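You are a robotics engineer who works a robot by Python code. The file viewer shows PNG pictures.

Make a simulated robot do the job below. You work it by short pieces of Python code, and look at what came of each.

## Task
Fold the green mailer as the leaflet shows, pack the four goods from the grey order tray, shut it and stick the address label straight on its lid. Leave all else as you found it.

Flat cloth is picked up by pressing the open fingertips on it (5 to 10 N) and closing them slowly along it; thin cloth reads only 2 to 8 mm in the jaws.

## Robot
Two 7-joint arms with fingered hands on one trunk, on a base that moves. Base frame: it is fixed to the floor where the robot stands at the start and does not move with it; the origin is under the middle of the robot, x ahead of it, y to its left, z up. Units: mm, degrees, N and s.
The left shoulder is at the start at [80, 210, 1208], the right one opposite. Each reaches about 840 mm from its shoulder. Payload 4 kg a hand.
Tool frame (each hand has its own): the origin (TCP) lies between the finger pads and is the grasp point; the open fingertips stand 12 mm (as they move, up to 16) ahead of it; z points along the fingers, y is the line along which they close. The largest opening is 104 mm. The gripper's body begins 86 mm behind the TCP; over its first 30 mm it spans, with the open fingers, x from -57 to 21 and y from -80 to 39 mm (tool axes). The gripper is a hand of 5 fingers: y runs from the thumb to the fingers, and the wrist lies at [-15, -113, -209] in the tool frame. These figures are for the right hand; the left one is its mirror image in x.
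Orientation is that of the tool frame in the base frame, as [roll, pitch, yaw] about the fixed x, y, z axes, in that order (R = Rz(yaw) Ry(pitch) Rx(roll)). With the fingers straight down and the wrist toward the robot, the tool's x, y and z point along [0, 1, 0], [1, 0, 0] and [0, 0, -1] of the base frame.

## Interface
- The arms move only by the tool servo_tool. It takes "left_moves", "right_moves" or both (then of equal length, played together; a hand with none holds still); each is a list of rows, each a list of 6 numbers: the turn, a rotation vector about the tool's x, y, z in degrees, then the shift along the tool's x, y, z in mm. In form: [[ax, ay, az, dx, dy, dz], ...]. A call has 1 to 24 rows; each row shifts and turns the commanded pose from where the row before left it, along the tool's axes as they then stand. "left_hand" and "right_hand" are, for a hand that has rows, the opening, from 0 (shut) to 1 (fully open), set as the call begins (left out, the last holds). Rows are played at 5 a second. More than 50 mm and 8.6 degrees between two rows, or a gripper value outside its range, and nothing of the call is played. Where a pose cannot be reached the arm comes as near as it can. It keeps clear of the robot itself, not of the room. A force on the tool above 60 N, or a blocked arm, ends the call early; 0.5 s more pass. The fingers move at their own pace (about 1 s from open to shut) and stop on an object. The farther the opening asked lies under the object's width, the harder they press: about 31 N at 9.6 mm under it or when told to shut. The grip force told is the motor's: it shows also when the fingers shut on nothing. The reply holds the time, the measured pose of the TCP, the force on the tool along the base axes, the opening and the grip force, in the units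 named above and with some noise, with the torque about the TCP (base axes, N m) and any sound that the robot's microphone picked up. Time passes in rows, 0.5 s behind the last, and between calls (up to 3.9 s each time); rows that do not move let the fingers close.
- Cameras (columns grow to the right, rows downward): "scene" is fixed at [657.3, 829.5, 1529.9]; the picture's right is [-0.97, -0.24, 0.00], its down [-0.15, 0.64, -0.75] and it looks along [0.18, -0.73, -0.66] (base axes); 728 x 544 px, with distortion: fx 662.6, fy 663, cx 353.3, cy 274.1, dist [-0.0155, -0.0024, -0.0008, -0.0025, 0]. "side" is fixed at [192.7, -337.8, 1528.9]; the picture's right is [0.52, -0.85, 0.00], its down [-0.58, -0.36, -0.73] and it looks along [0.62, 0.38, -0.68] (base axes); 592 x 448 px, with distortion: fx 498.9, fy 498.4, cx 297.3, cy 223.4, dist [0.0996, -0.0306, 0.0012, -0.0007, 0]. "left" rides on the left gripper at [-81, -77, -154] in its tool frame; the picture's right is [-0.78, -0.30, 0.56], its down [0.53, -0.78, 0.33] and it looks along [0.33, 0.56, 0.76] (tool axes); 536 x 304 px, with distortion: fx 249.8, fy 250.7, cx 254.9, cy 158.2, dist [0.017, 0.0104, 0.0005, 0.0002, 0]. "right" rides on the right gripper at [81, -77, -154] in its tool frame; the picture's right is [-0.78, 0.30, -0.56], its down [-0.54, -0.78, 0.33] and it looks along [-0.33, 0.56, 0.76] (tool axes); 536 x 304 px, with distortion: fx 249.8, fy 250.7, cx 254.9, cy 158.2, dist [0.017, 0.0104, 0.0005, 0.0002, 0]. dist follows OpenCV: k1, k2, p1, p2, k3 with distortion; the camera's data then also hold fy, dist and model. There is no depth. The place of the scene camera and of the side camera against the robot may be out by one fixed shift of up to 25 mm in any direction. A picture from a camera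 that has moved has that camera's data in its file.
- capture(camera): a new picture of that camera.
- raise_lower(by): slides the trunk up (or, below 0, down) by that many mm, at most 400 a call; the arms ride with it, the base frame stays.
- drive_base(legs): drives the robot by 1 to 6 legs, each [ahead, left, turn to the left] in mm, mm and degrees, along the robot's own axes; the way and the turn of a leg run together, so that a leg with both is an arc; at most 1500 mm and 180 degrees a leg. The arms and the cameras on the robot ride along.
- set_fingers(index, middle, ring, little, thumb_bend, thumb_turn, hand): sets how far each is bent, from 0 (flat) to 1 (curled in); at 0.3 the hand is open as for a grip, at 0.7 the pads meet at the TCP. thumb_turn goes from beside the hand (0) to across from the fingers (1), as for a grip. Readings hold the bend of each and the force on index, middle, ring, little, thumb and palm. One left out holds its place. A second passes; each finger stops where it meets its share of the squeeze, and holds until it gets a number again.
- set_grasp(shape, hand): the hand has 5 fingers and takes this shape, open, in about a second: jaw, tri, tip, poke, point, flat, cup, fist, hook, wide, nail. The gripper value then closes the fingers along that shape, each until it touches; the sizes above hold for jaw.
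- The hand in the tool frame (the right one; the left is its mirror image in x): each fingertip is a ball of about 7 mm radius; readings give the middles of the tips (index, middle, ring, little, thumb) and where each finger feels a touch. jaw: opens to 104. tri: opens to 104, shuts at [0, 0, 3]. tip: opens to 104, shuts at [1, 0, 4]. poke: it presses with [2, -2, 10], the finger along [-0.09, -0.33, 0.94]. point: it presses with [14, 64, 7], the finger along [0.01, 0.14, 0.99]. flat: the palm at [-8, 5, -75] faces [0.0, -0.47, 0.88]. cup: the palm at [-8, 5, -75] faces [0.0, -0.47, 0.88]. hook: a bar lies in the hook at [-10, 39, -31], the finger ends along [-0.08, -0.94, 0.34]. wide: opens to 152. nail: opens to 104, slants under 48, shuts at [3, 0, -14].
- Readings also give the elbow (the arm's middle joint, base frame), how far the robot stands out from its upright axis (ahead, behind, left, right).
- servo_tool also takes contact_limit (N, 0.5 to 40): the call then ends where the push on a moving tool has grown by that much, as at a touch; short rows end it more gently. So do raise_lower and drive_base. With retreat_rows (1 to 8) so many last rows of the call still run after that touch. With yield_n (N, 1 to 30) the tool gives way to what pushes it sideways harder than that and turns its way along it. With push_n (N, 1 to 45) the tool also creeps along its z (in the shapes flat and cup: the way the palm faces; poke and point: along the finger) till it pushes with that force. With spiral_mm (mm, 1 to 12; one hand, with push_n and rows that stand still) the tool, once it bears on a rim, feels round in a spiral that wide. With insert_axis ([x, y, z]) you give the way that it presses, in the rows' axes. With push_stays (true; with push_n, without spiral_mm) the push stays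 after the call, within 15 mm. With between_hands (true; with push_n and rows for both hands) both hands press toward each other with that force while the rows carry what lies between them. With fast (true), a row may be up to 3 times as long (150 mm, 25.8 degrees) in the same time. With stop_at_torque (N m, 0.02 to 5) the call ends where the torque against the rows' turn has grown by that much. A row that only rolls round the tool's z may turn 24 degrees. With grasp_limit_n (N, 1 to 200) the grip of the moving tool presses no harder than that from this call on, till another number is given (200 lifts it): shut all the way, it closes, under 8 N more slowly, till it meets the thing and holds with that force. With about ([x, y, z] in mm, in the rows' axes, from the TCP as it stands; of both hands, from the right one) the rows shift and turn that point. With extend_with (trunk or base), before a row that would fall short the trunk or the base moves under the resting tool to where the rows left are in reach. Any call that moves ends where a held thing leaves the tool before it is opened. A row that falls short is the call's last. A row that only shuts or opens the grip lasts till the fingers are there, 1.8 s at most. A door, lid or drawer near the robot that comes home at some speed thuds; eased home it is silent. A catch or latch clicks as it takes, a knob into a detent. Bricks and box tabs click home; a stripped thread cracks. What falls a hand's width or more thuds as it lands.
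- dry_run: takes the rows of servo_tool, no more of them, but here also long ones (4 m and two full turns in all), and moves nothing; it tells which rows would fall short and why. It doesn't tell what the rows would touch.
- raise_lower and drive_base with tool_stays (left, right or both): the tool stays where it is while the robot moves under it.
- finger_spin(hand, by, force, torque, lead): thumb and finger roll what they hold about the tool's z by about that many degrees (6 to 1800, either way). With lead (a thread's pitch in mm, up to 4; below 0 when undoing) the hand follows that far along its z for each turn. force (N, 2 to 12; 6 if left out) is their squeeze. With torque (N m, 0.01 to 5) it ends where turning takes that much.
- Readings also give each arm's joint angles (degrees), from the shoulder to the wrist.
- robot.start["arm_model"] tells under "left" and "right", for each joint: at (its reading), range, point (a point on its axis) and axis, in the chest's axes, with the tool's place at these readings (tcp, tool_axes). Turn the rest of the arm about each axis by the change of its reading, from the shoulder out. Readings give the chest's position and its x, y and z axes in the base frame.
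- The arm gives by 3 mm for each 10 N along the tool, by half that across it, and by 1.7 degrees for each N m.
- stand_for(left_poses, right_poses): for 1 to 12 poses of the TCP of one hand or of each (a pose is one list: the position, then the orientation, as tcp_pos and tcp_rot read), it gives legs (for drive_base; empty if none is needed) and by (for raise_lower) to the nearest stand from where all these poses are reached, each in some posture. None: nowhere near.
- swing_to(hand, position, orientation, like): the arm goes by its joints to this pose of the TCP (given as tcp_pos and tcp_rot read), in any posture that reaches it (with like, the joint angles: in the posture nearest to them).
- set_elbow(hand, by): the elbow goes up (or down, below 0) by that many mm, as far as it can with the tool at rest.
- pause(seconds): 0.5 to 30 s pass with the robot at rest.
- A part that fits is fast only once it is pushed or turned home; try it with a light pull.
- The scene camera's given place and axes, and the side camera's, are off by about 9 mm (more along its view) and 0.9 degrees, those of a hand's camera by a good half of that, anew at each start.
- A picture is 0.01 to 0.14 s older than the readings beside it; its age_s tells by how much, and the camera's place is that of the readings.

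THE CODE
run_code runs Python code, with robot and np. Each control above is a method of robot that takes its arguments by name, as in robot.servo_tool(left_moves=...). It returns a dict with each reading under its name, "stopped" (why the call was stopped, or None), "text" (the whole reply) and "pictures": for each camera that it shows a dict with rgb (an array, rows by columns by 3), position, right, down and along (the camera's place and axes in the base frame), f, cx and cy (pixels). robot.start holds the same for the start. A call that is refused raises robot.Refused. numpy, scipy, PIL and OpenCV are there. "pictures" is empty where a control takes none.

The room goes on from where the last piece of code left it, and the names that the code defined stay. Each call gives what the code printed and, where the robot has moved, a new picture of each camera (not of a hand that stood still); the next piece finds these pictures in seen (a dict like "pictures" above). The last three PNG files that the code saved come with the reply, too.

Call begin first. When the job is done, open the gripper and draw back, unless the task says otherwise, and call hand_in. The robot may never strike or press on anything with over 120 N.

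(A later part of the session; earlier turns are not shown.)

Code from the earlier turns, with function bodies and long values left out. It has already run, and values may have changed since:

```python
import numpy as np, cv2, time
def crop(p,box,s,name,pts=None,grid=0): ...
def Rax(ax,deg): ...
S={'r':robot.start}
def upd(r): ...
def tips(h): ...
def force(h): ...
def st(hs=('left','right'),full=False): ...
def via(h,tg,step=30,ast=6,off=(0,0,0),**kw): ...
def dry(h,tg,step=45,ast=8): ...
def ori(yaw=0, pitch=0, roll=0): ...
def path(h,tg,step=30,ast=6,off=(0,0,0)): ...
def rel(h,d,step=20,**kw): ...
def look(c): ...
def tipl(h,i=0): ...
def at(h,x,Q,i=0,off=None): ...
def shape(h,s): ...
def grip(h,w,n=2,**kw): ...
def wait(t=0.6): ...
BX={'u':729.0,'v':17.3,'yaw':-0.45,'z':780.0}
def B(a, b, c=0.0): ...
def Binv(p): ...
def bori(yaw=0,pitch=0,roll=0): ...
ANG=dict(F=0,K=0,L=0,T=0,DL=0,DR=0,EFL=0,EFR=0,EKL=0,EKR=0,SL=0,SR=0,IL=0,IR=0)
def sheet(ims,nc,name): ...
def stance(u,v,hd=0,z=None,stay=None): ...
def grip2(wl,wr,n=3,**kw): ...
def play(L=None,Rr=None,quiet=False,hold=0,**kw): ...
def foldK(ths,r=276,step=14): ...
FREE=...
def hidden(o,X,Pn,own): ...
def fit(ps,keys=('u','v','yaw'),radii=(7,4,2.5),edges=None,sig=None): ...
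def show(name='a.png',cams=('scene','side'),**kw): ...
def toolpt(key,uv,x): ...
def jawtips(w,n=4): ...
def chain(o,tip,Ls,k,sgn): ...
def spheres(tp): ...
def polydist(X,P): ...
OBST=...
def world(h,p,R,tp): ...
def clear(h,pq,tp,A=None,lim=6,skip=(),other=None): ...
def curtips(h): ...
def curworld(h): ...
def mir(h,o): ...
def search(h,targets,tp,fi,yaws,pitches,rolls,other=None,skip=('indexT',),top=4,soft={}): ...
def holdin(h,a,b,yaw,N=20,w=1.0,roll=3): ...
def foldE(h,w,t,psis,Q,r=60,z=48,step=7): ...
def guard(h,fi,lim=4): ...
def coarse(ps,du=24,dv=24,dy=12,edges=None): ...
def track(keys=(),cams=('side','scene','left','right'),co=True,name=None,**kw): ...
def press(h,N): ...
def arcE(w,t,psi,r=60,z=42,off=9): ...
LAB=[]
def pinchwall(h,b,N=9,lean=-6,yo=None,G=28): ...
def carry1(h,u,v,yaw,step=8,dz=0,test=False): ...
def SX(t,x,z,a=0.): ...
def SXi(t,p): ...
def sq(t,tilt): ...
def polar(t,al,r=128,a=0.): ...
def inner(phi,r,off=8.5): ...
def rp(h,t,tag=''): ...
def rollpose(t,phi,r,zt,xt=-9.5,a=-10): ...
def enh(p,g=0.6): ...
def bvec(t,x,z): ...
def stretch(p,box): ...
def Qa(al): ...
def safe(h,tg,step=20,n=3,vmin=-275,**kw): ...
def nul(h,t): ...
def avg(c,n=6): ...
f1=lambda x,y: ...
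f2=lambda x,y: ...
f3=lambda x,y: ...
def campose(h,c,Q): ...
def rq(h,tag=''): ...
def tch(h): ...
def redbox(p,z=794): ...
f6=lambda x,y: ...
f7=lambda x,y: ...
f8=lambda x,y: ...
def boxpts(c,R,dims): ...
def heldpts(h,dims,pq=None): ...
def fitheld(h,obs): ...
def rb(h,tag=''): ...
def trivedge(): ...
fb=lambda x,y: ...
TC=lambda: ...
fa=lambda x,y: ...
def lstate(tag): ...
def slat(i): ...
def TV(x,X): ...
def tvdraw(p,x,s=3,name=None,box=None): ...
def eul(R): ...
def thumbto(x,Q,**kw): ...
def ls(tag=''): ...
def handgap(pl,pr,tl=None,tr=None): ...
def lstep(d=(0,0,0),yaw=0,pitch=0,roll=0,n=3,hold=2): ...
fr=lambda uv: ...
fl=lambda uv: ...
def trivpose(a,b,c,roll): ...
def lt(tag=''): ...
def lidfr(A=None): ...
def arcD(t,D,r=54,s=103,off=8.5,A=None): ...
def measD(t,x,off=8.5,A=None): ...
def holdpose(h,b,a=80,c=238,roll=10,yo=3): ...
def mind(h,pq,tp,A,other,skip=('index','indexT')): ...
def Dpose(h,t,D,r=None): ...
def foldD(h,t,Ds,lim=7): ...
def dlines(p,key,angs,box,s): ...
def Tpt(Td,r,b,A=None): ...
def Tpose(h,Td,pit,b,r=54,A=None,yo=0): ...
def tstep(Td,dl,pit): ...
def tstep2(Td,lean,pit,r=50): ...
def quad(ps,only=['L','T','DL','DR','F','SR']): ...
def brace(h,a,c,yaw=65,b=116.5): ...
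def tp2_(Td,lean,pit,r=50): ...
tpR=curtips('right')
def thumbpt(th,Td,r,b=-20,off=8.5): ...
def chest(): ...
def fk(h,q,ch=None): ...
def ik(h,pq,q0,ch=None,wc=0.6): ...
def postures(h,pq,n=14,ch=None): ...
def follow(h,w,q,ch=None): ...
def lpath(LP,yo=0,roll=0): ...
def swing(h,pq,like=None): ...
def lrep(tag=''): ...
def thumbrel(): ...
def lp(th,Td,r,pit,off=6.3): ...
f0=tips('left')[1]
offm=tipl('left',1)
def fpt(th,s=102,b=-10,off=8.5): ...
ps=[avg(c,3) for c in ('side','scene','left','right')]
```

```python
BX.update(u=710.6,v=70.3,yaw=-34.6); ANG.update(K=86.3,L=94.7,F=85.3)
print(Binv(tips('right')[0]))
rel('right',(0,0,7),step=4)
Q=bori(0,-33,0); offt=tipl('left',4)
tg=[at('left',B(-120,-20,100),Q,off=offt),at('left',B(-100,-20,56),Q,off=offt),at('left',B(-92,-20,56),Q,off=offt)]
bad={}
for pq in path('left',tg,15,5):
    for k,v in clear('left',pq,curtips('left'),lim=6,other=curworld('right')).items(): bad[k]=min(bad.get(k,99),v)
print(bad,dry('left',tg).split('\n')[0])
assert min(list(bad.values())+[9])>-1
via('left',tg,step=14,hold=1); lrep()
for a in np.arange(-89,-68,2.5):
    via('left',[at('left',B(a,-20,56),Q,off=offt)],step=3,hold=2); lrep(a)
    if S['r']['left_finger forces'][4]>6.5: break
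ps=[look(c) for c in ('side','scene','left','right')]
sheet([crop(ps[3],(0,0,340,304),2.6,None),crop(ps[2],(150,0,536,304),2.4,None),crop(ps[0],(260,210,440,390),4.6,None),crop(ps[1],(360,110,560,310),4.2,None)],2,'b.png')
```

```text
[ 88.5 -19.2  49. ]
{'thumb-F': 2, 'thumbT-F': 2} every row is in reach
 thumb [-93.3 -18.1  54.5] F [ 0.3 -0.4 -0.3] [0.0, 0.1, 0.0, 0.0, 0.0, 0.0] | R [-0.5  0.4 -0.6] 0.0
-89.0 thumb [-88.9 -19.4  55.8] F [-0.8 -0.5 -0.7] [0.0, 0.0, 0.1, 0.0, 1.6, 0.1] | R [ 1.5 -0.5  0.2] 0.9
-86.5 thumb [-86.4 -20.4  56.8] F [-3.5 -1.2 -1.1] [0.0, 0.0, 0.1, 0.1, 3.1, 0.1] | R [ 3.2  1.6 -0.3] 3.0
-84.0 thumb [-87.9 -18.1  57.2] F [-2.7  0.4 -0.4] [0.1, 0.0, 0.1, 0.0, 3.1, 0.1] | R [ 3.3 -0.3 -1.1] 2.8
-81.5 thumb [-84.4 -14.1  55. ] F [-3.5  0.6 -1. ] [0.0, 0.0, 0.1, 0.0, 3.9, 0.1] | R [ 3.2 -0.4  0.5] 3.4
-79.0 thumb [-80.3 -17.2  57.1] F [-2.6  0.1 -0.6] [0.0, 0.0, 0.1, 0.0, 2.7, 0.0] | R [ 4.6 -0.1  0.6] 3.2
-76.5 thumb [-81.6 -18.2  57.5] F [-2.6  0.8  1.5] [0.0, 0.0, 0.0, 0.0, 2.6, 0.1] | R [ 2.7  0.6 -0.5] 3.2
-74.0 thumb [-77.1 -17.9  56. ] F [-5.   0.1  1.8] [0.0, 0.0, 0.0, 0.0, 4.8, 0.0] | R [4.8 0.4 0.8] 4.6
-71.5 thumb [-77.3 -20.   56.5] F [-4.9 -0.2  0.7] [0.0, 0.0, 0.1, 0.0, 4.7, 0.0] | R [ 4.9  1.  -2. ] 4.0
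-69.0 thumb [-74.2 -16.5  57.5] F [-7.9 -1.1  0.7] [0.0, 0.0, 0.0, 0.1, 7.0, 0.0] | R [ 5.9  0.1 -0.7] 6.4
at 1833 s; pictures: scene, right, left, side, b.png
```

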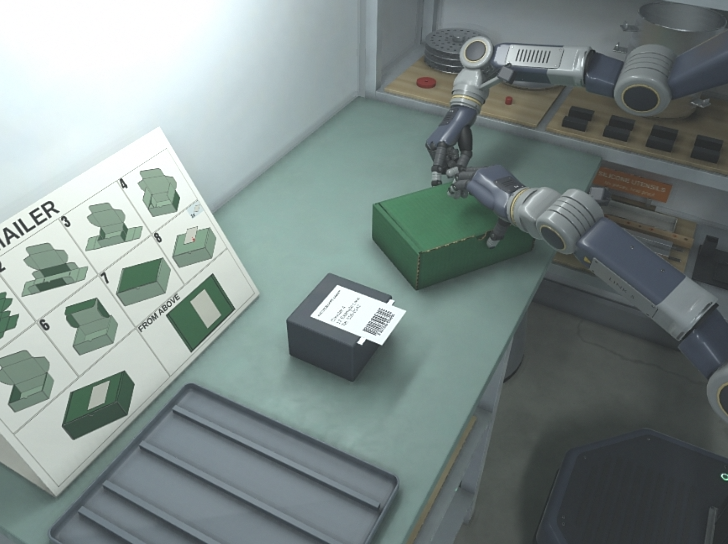

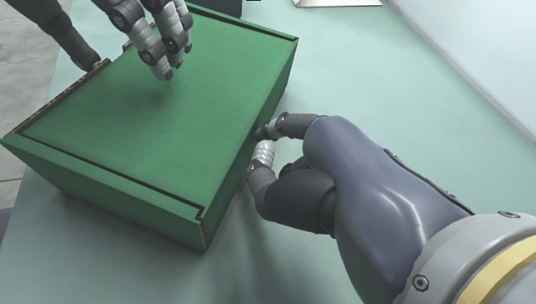

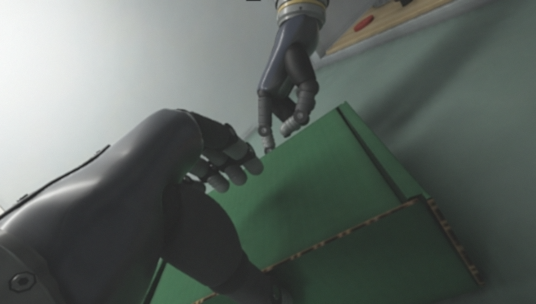

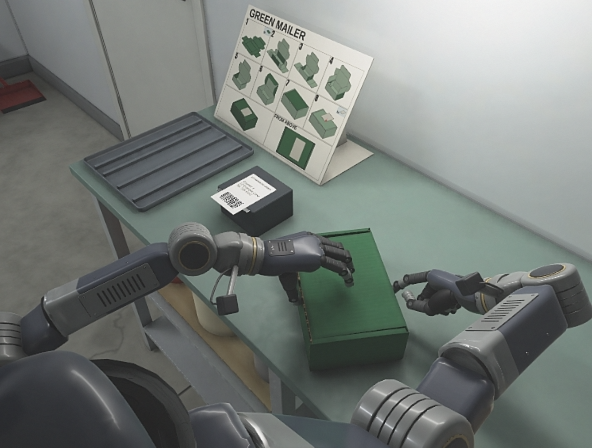

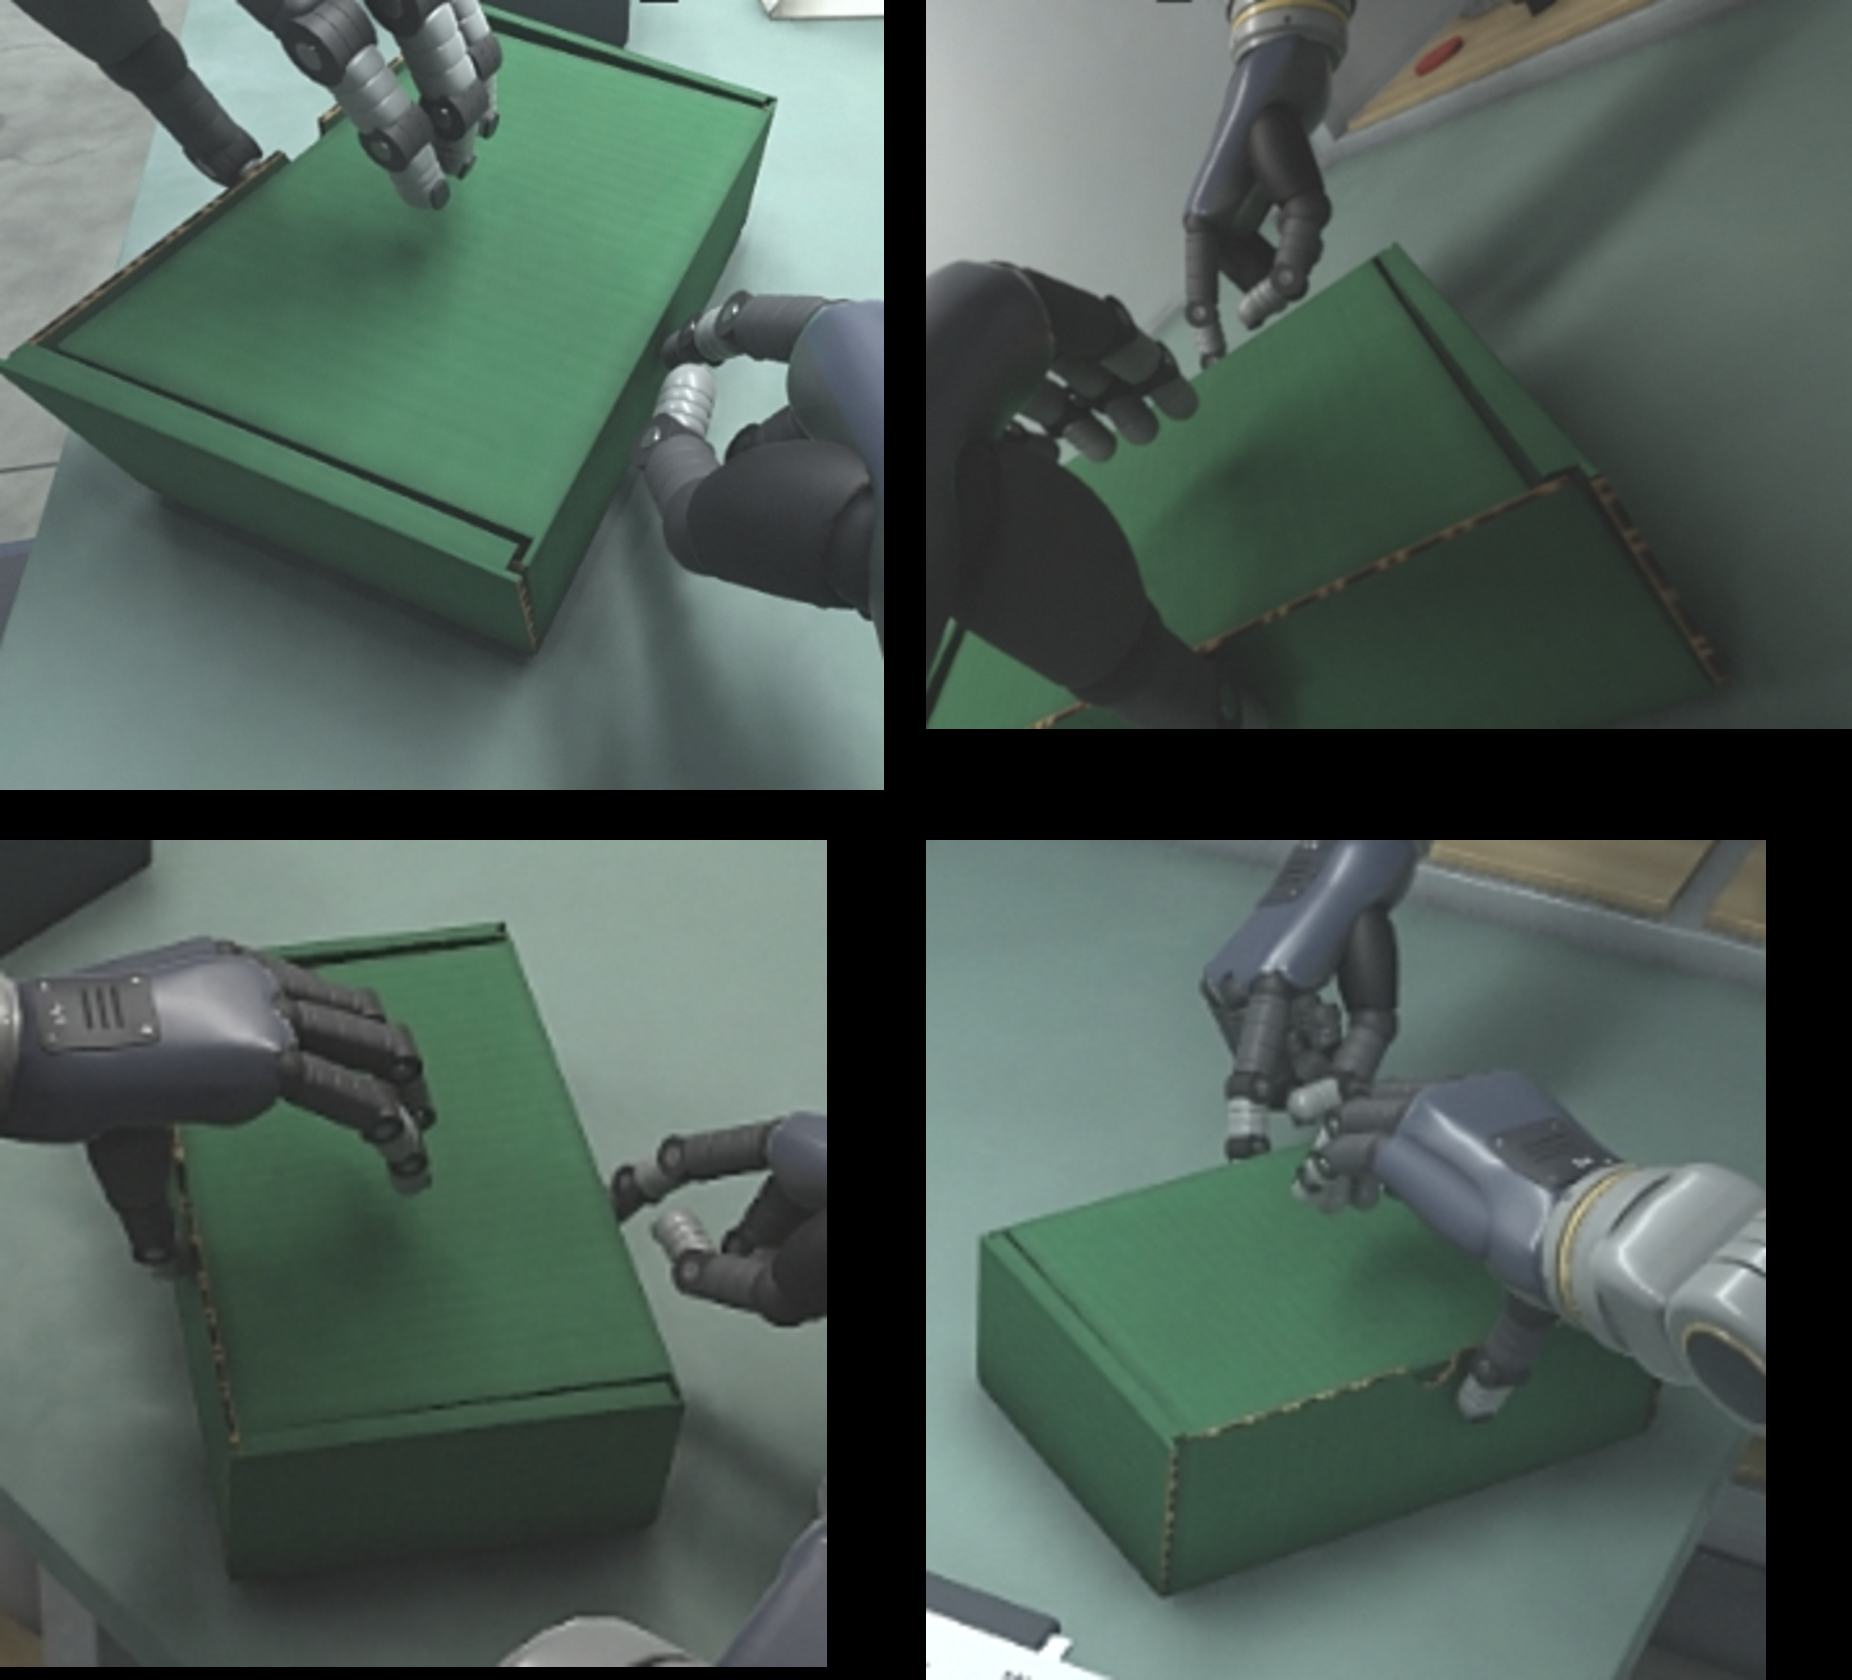

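```python
wait(6)
via('left',[at('left',B(-100,-20,56),Q,off=offt)],step=2.5,hold=1); lrep()
via('left',[at('left',B(-135,-10,120),Q,off=offt),(B(-140,30,200),bori(0,-6,0))],step=15)
wait(2)
ps=[avg(c,2) for c in ('side','scene','left','right')]
sheet([crop(ps[3],(0,0,340,304),2.6,None),crop(ps[2],(150,0,536,304),2.4,None),crop(ps[0],(260,210,440,390),4.6,None),crop(ps[1],(360,110,560,310),4.2,None)],2,'b.png')
```

```text
thumb [-93.  -20.   59.2] F [ 0.   0.4 -0.9] [0.0, 0.1, 0.0, 0.0, 0.0, 0.0] | R [-0.2  0.3 -0.2] 0.0
at 1848 s; pictures: scene, right, left, side, b.png
```

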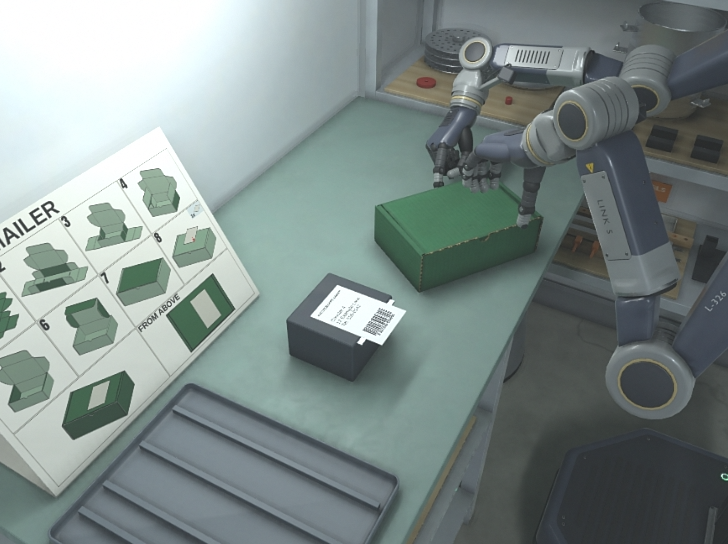

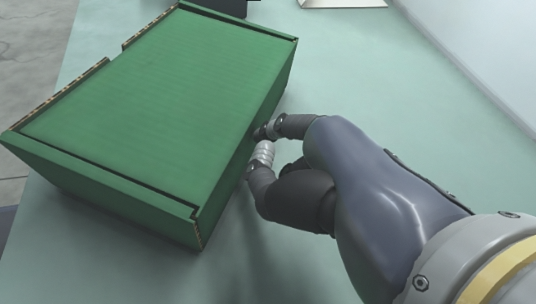

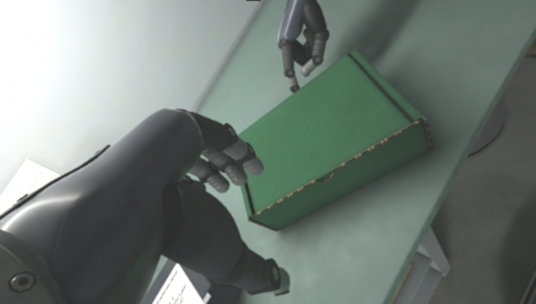

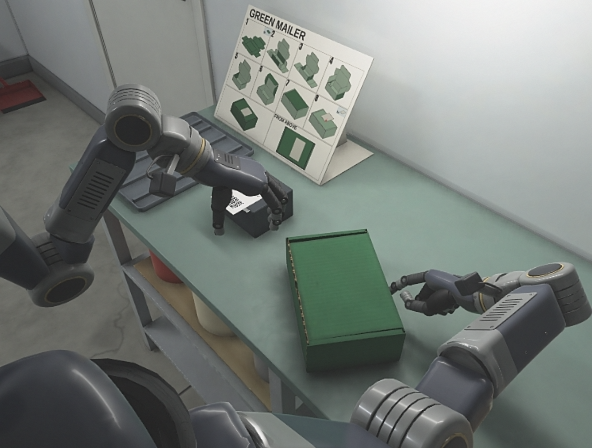

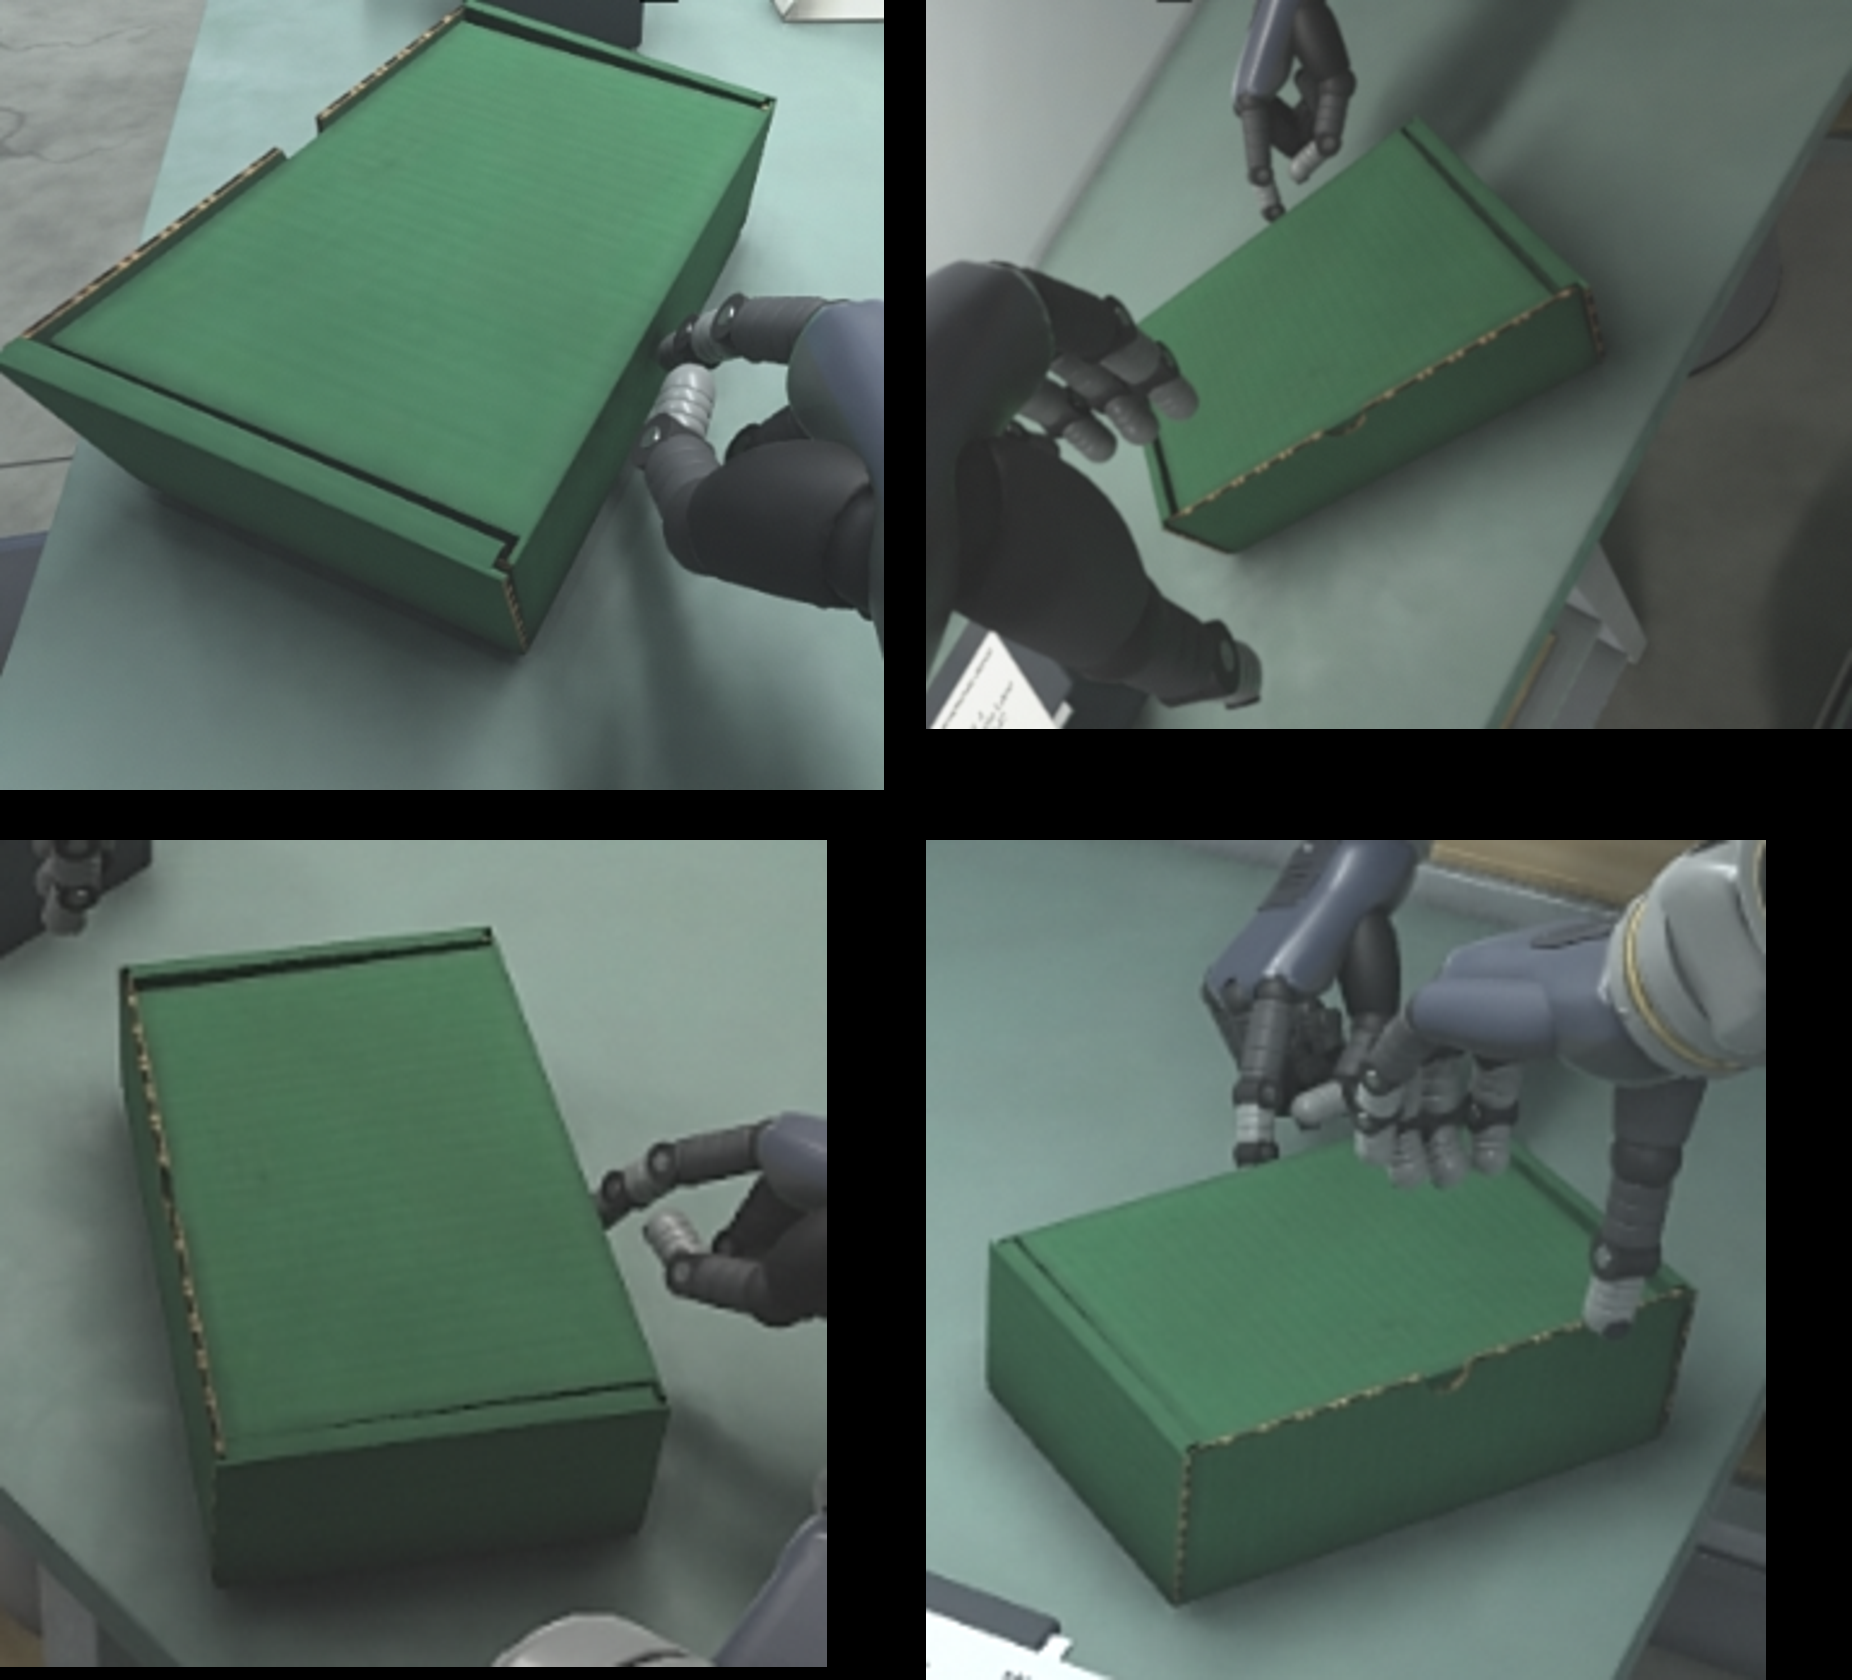

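```python
BX.update(u=712,v=69.5); ANG.update(K=90,L=91,F=90,T=89)
tg=[at('right',B(110,-20,60),ori(60,0,30)),at('right',B(115,-40,130),ori(50,-5,20)),at('right',[690,-70,960],ori(35,-10,5)),(np.array([560,-140,1000.]),ori(25,-15,0))]
bad={}
for pq in path('right',tg,20,5):
    for k,v in clear('right',pq,tpR,lim=8,other=curworld('left')).items(): bad[k]=min(bad.get(k,99),v)
print(bad,dry('right',tg).split('\n')[0])
assert min(list(bad.values())+[9])>-1
via('right',tg,step=22)
ps=[avg(c,4) for c in ('side','scene')]
sheet([crop(ps[0],(270,70,370,180),8,None),crop(ps[1],(50,185,260,450),3.4,None)],2,'b.png')
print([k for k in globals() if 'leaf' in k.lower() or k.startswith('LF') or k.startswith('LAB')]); print(LAB)
import glob; print(glob.glob('*.png'))
```

```text
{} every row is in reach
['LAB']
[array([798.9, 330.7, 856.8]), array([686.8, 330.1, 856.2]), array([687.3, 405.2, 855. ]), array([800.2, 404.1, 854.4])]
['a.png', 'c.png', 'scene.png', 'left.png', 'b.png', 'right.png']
at 1852 s; pictures: scene, right, side, b.png
```

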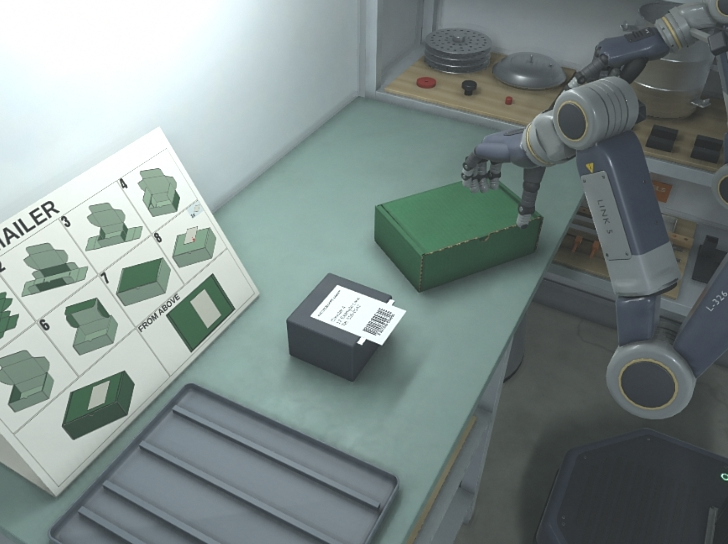

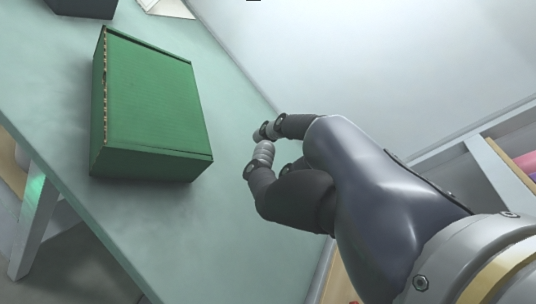

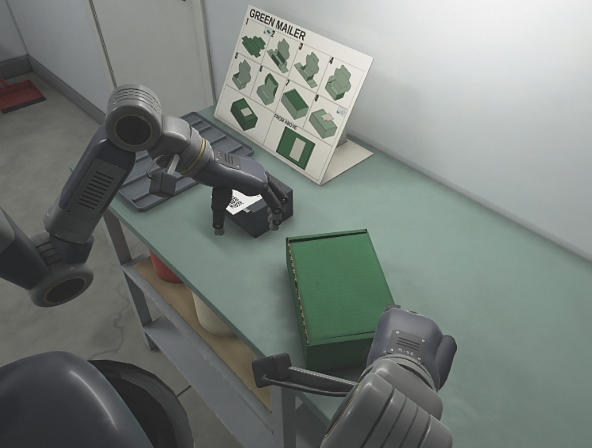

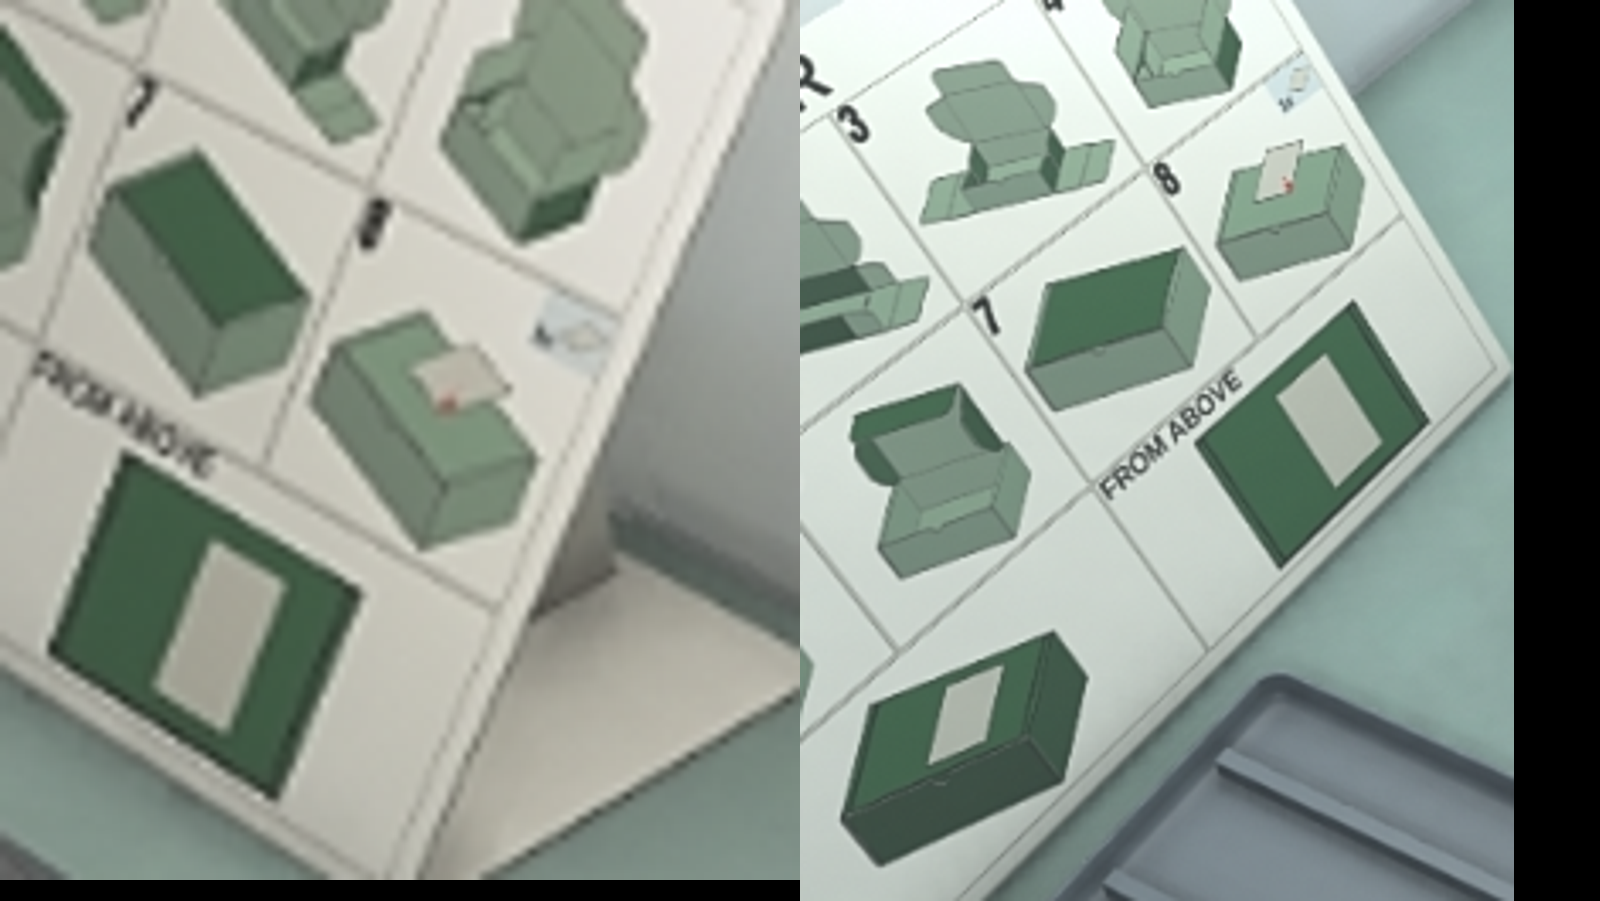

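```python
OBST.update(printer=([719,308,778],[832,425,856]),label=([686,329,853],[800,406,858]),leaflet=([930,340,778],[1150,775,1120]),tray=([585,540,778],[918,803,800]))
def viewpose(h,Q,X,px,dist):
    p=seen_l if h=='left' else seen_r
    return None
CAML=dict(pos=np.array([-81,-77,-154.]),R=np.array([[-0.78,-0.30,0.56],[0.53,-0.78,0.33],[0.33,0.56,0.76]]))
def viewpose(h,Q,X,px,dist):
    m=np.array([1,1,1.]) if h=='left' else np.array([-1,1,1.])
    x=(px[0]-255)/250*(1 if h=='left' else -1); d=CAML['R'].T@np.array([x,(px[1]-158)/250,1]); d=d/np.linalg.norm(d)
    return np.array(X,float)-Q@((CAML['pos']+d*dist)*m),Q
def chk(h,tg,tp=None,lim=8,step=20,skip=()):
    bad={}; o='left' if h=='right' else 'right'; tp=curtips(h) if tp is None else tp; ow=curworld(o)
    for pq in path(h,tg,step,5):
        for k,v in clear(h,pq,tp,lim=lim,other=ow,skip=skip).items(): bad[k]=min(bad.get(k,99),v)
    d=dry(h,tg).split('\n')[0]; print(bad,d)
    return min(list(bad.values())+[99]) if 'every row' in d else -99
def safe(h,tg,step=22,m=0,**kw):
    assert chk(h,tg)>=m
    return via(h,tg,step=step,**kw)
shape('left','tip')
for yaw,pit,roll in ((0,-30,0),(-20,-45,0),(-30,-55,0),(-20,-60,0)):
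    pq=viewpose('left',ori(yaw,pit,roll),[715,367,856],(390,170),190)
    print(yaw,pit,pq[0],'cam',pq[0]+pq[1]@CAML['pos'],clear('left',pq,curtips('left'),lim=25))
```

```text
0 -30 [716.6 459.  886.8] cam [573.  378.  981.7] {}
-20 -45 [740.4 455.6 886.2] cam [559.3 435.4 940.7] {}
-30 -55 [751.  452.4 884.6] cam [563.  467.4 909.9] {}
-20 -60 [733.3 458.2 883.5] cam [544.1 440.9 893.8] {}
at 1853 s; pictures: scene, left, side
```

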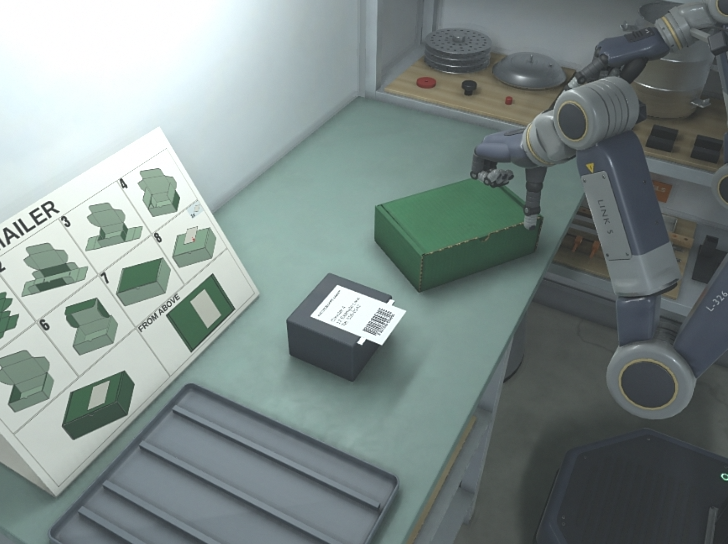

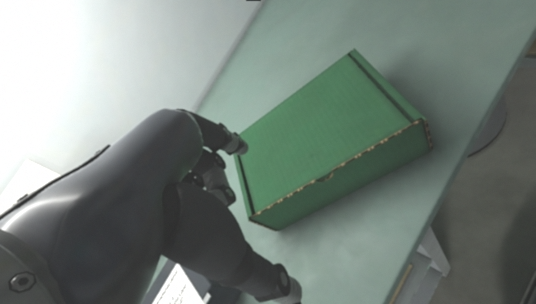

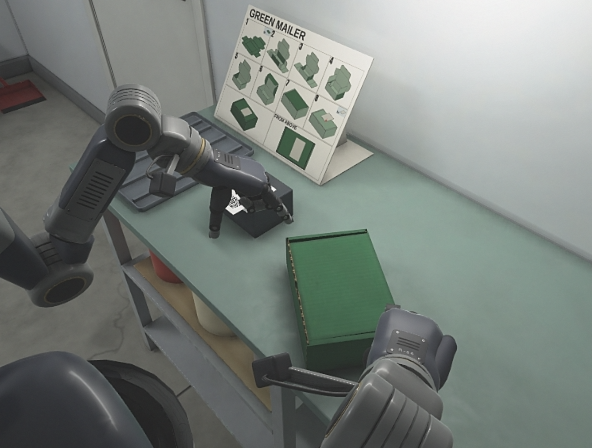

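```python
stance(110,160,0,z=1200)
grip('left',0.3,3)
pq=viewpose('left',ori(0,-30,0),[725,367,856],(390,170),200)
safe('left',[(np.array([620,400,990.]),ori(-10,-20,0)),(pq[0]+[-10,0,50],pq[1]),pq],hold=2)
v1=avg('left',3); crop(v1,(0,0,536,304),3.4,'a.png',pts=np.array(LAB),grid=20); st('left',full=True)
```

```text
base [ 113.   158.     0.4 1199. ]
{} every row is in reach
L p [719.8 460.7 893.9] rot [ -0.  -30.   -0.1] F [-0.3 -1.2 -0.3] w 33.0 ff [0.1, 0.0, 0.0, 0.0, 0.0, 0.1]
   j [39.0, 17.7, -26.9, 92.4, 23.3, -42.4, -15.5] elbow [239.5 423.9 908. ] 
   tips [[741.9, 461.6, 901.5], [693.3, 469.8, 932.0], [686.2, 486.6, 937.7], [681.0, 496.1, 943.3], [699.7, 462.1, 878.9]]
at 1861 s; pictures: scene, right, left, side, a.png
```

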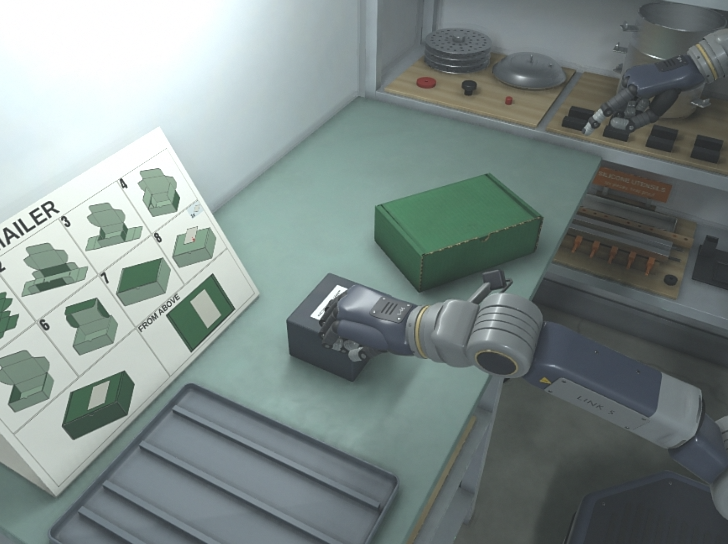

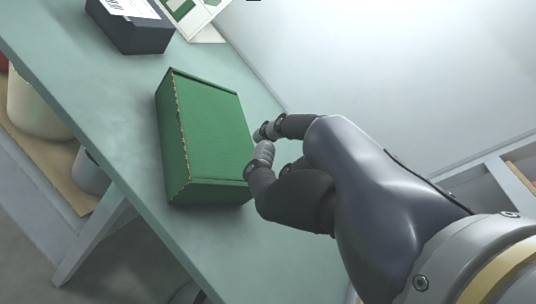

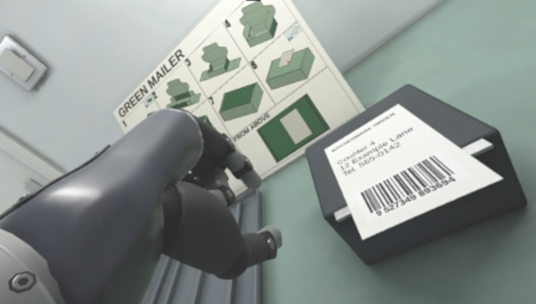

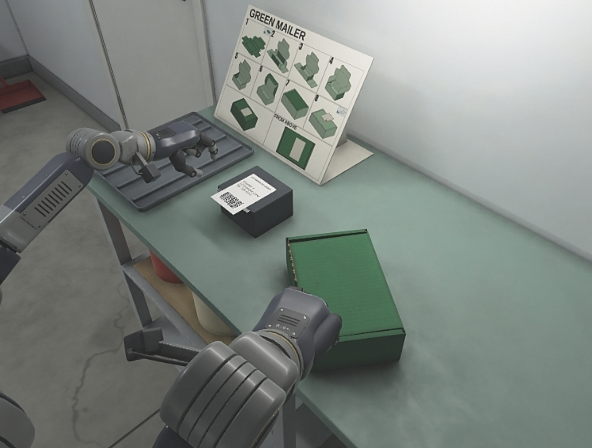

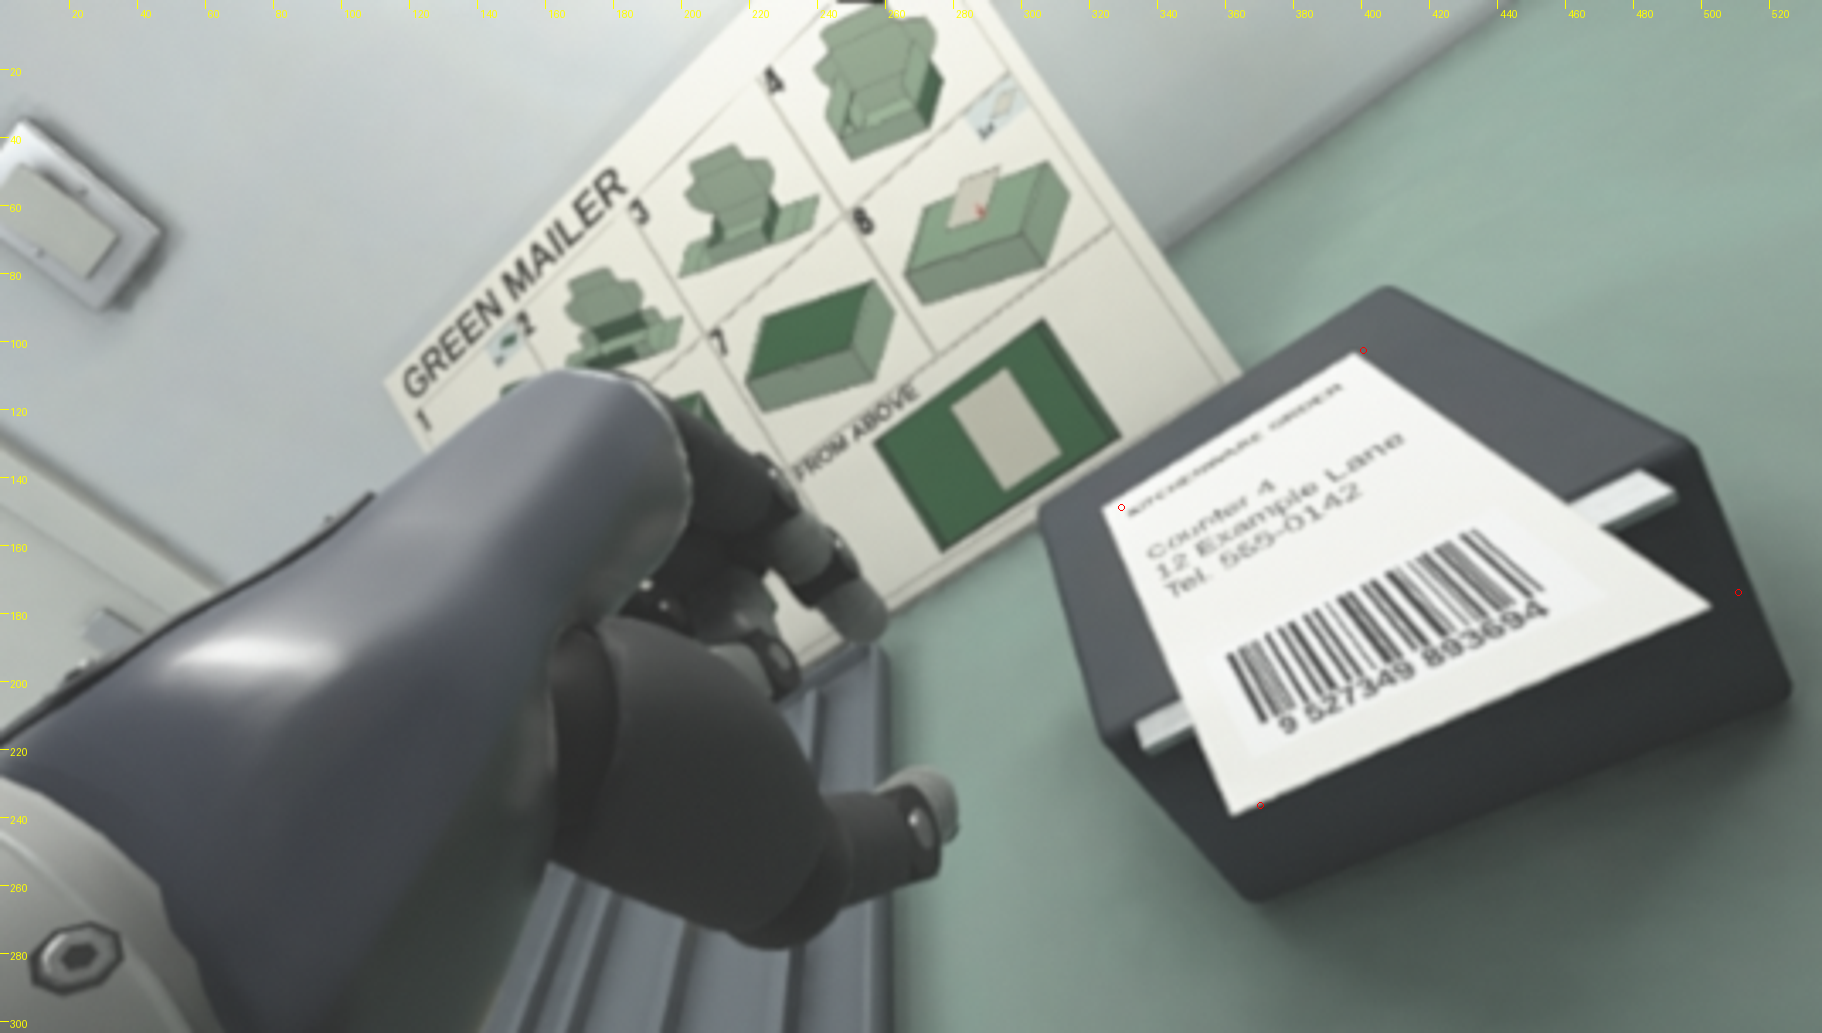

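```python
pq=viewpose('left',ori(-12,-55,0),[715,367,856],(390,170),185)
safe('left',[pq],hold=2); v2=avg('left',3); print(v2['position'])
pq=viewpose('left',ori(-12,-70,0),[715,367,856],(390,170),185)
safe('left',[pq],hold=2); v3=avg('left',3); print(v3['position'])
sheet([crop(v2,(290,60,536,304),3.8,None,grid=20),crop(v3,(290,60,536,304),3.8,None,grid=20)],2,'a.png'); st('left',full=True)
```

```text
{} every row is in reach
[544.1 414.8 912.9]
{} every row is in reach
[535.3 417.1 860.5]
L p [720.6 458.8 879.6] rot [  1.2 -70.2 -13.3] F [ 0.5  0.3 -0.3] w 33.0 ff [0.0, 0.0, 0.0, 0.0, 0.0, 0.0]
   j [42.9, 12.9, -22.2, 63.1, 136.8, -47.2, -131.4] elbow [219.6 412.6 901.5] 
   tips [[732.5, 457.0, 899.6], [678.6, 477.1, 891.7], [673.3, 495.4, 891.5], [667.9, 506.3, 892.5], [715.4, 461.6, 855.2]]
at 1864 s; pictures: scene, left, side, a.png
```

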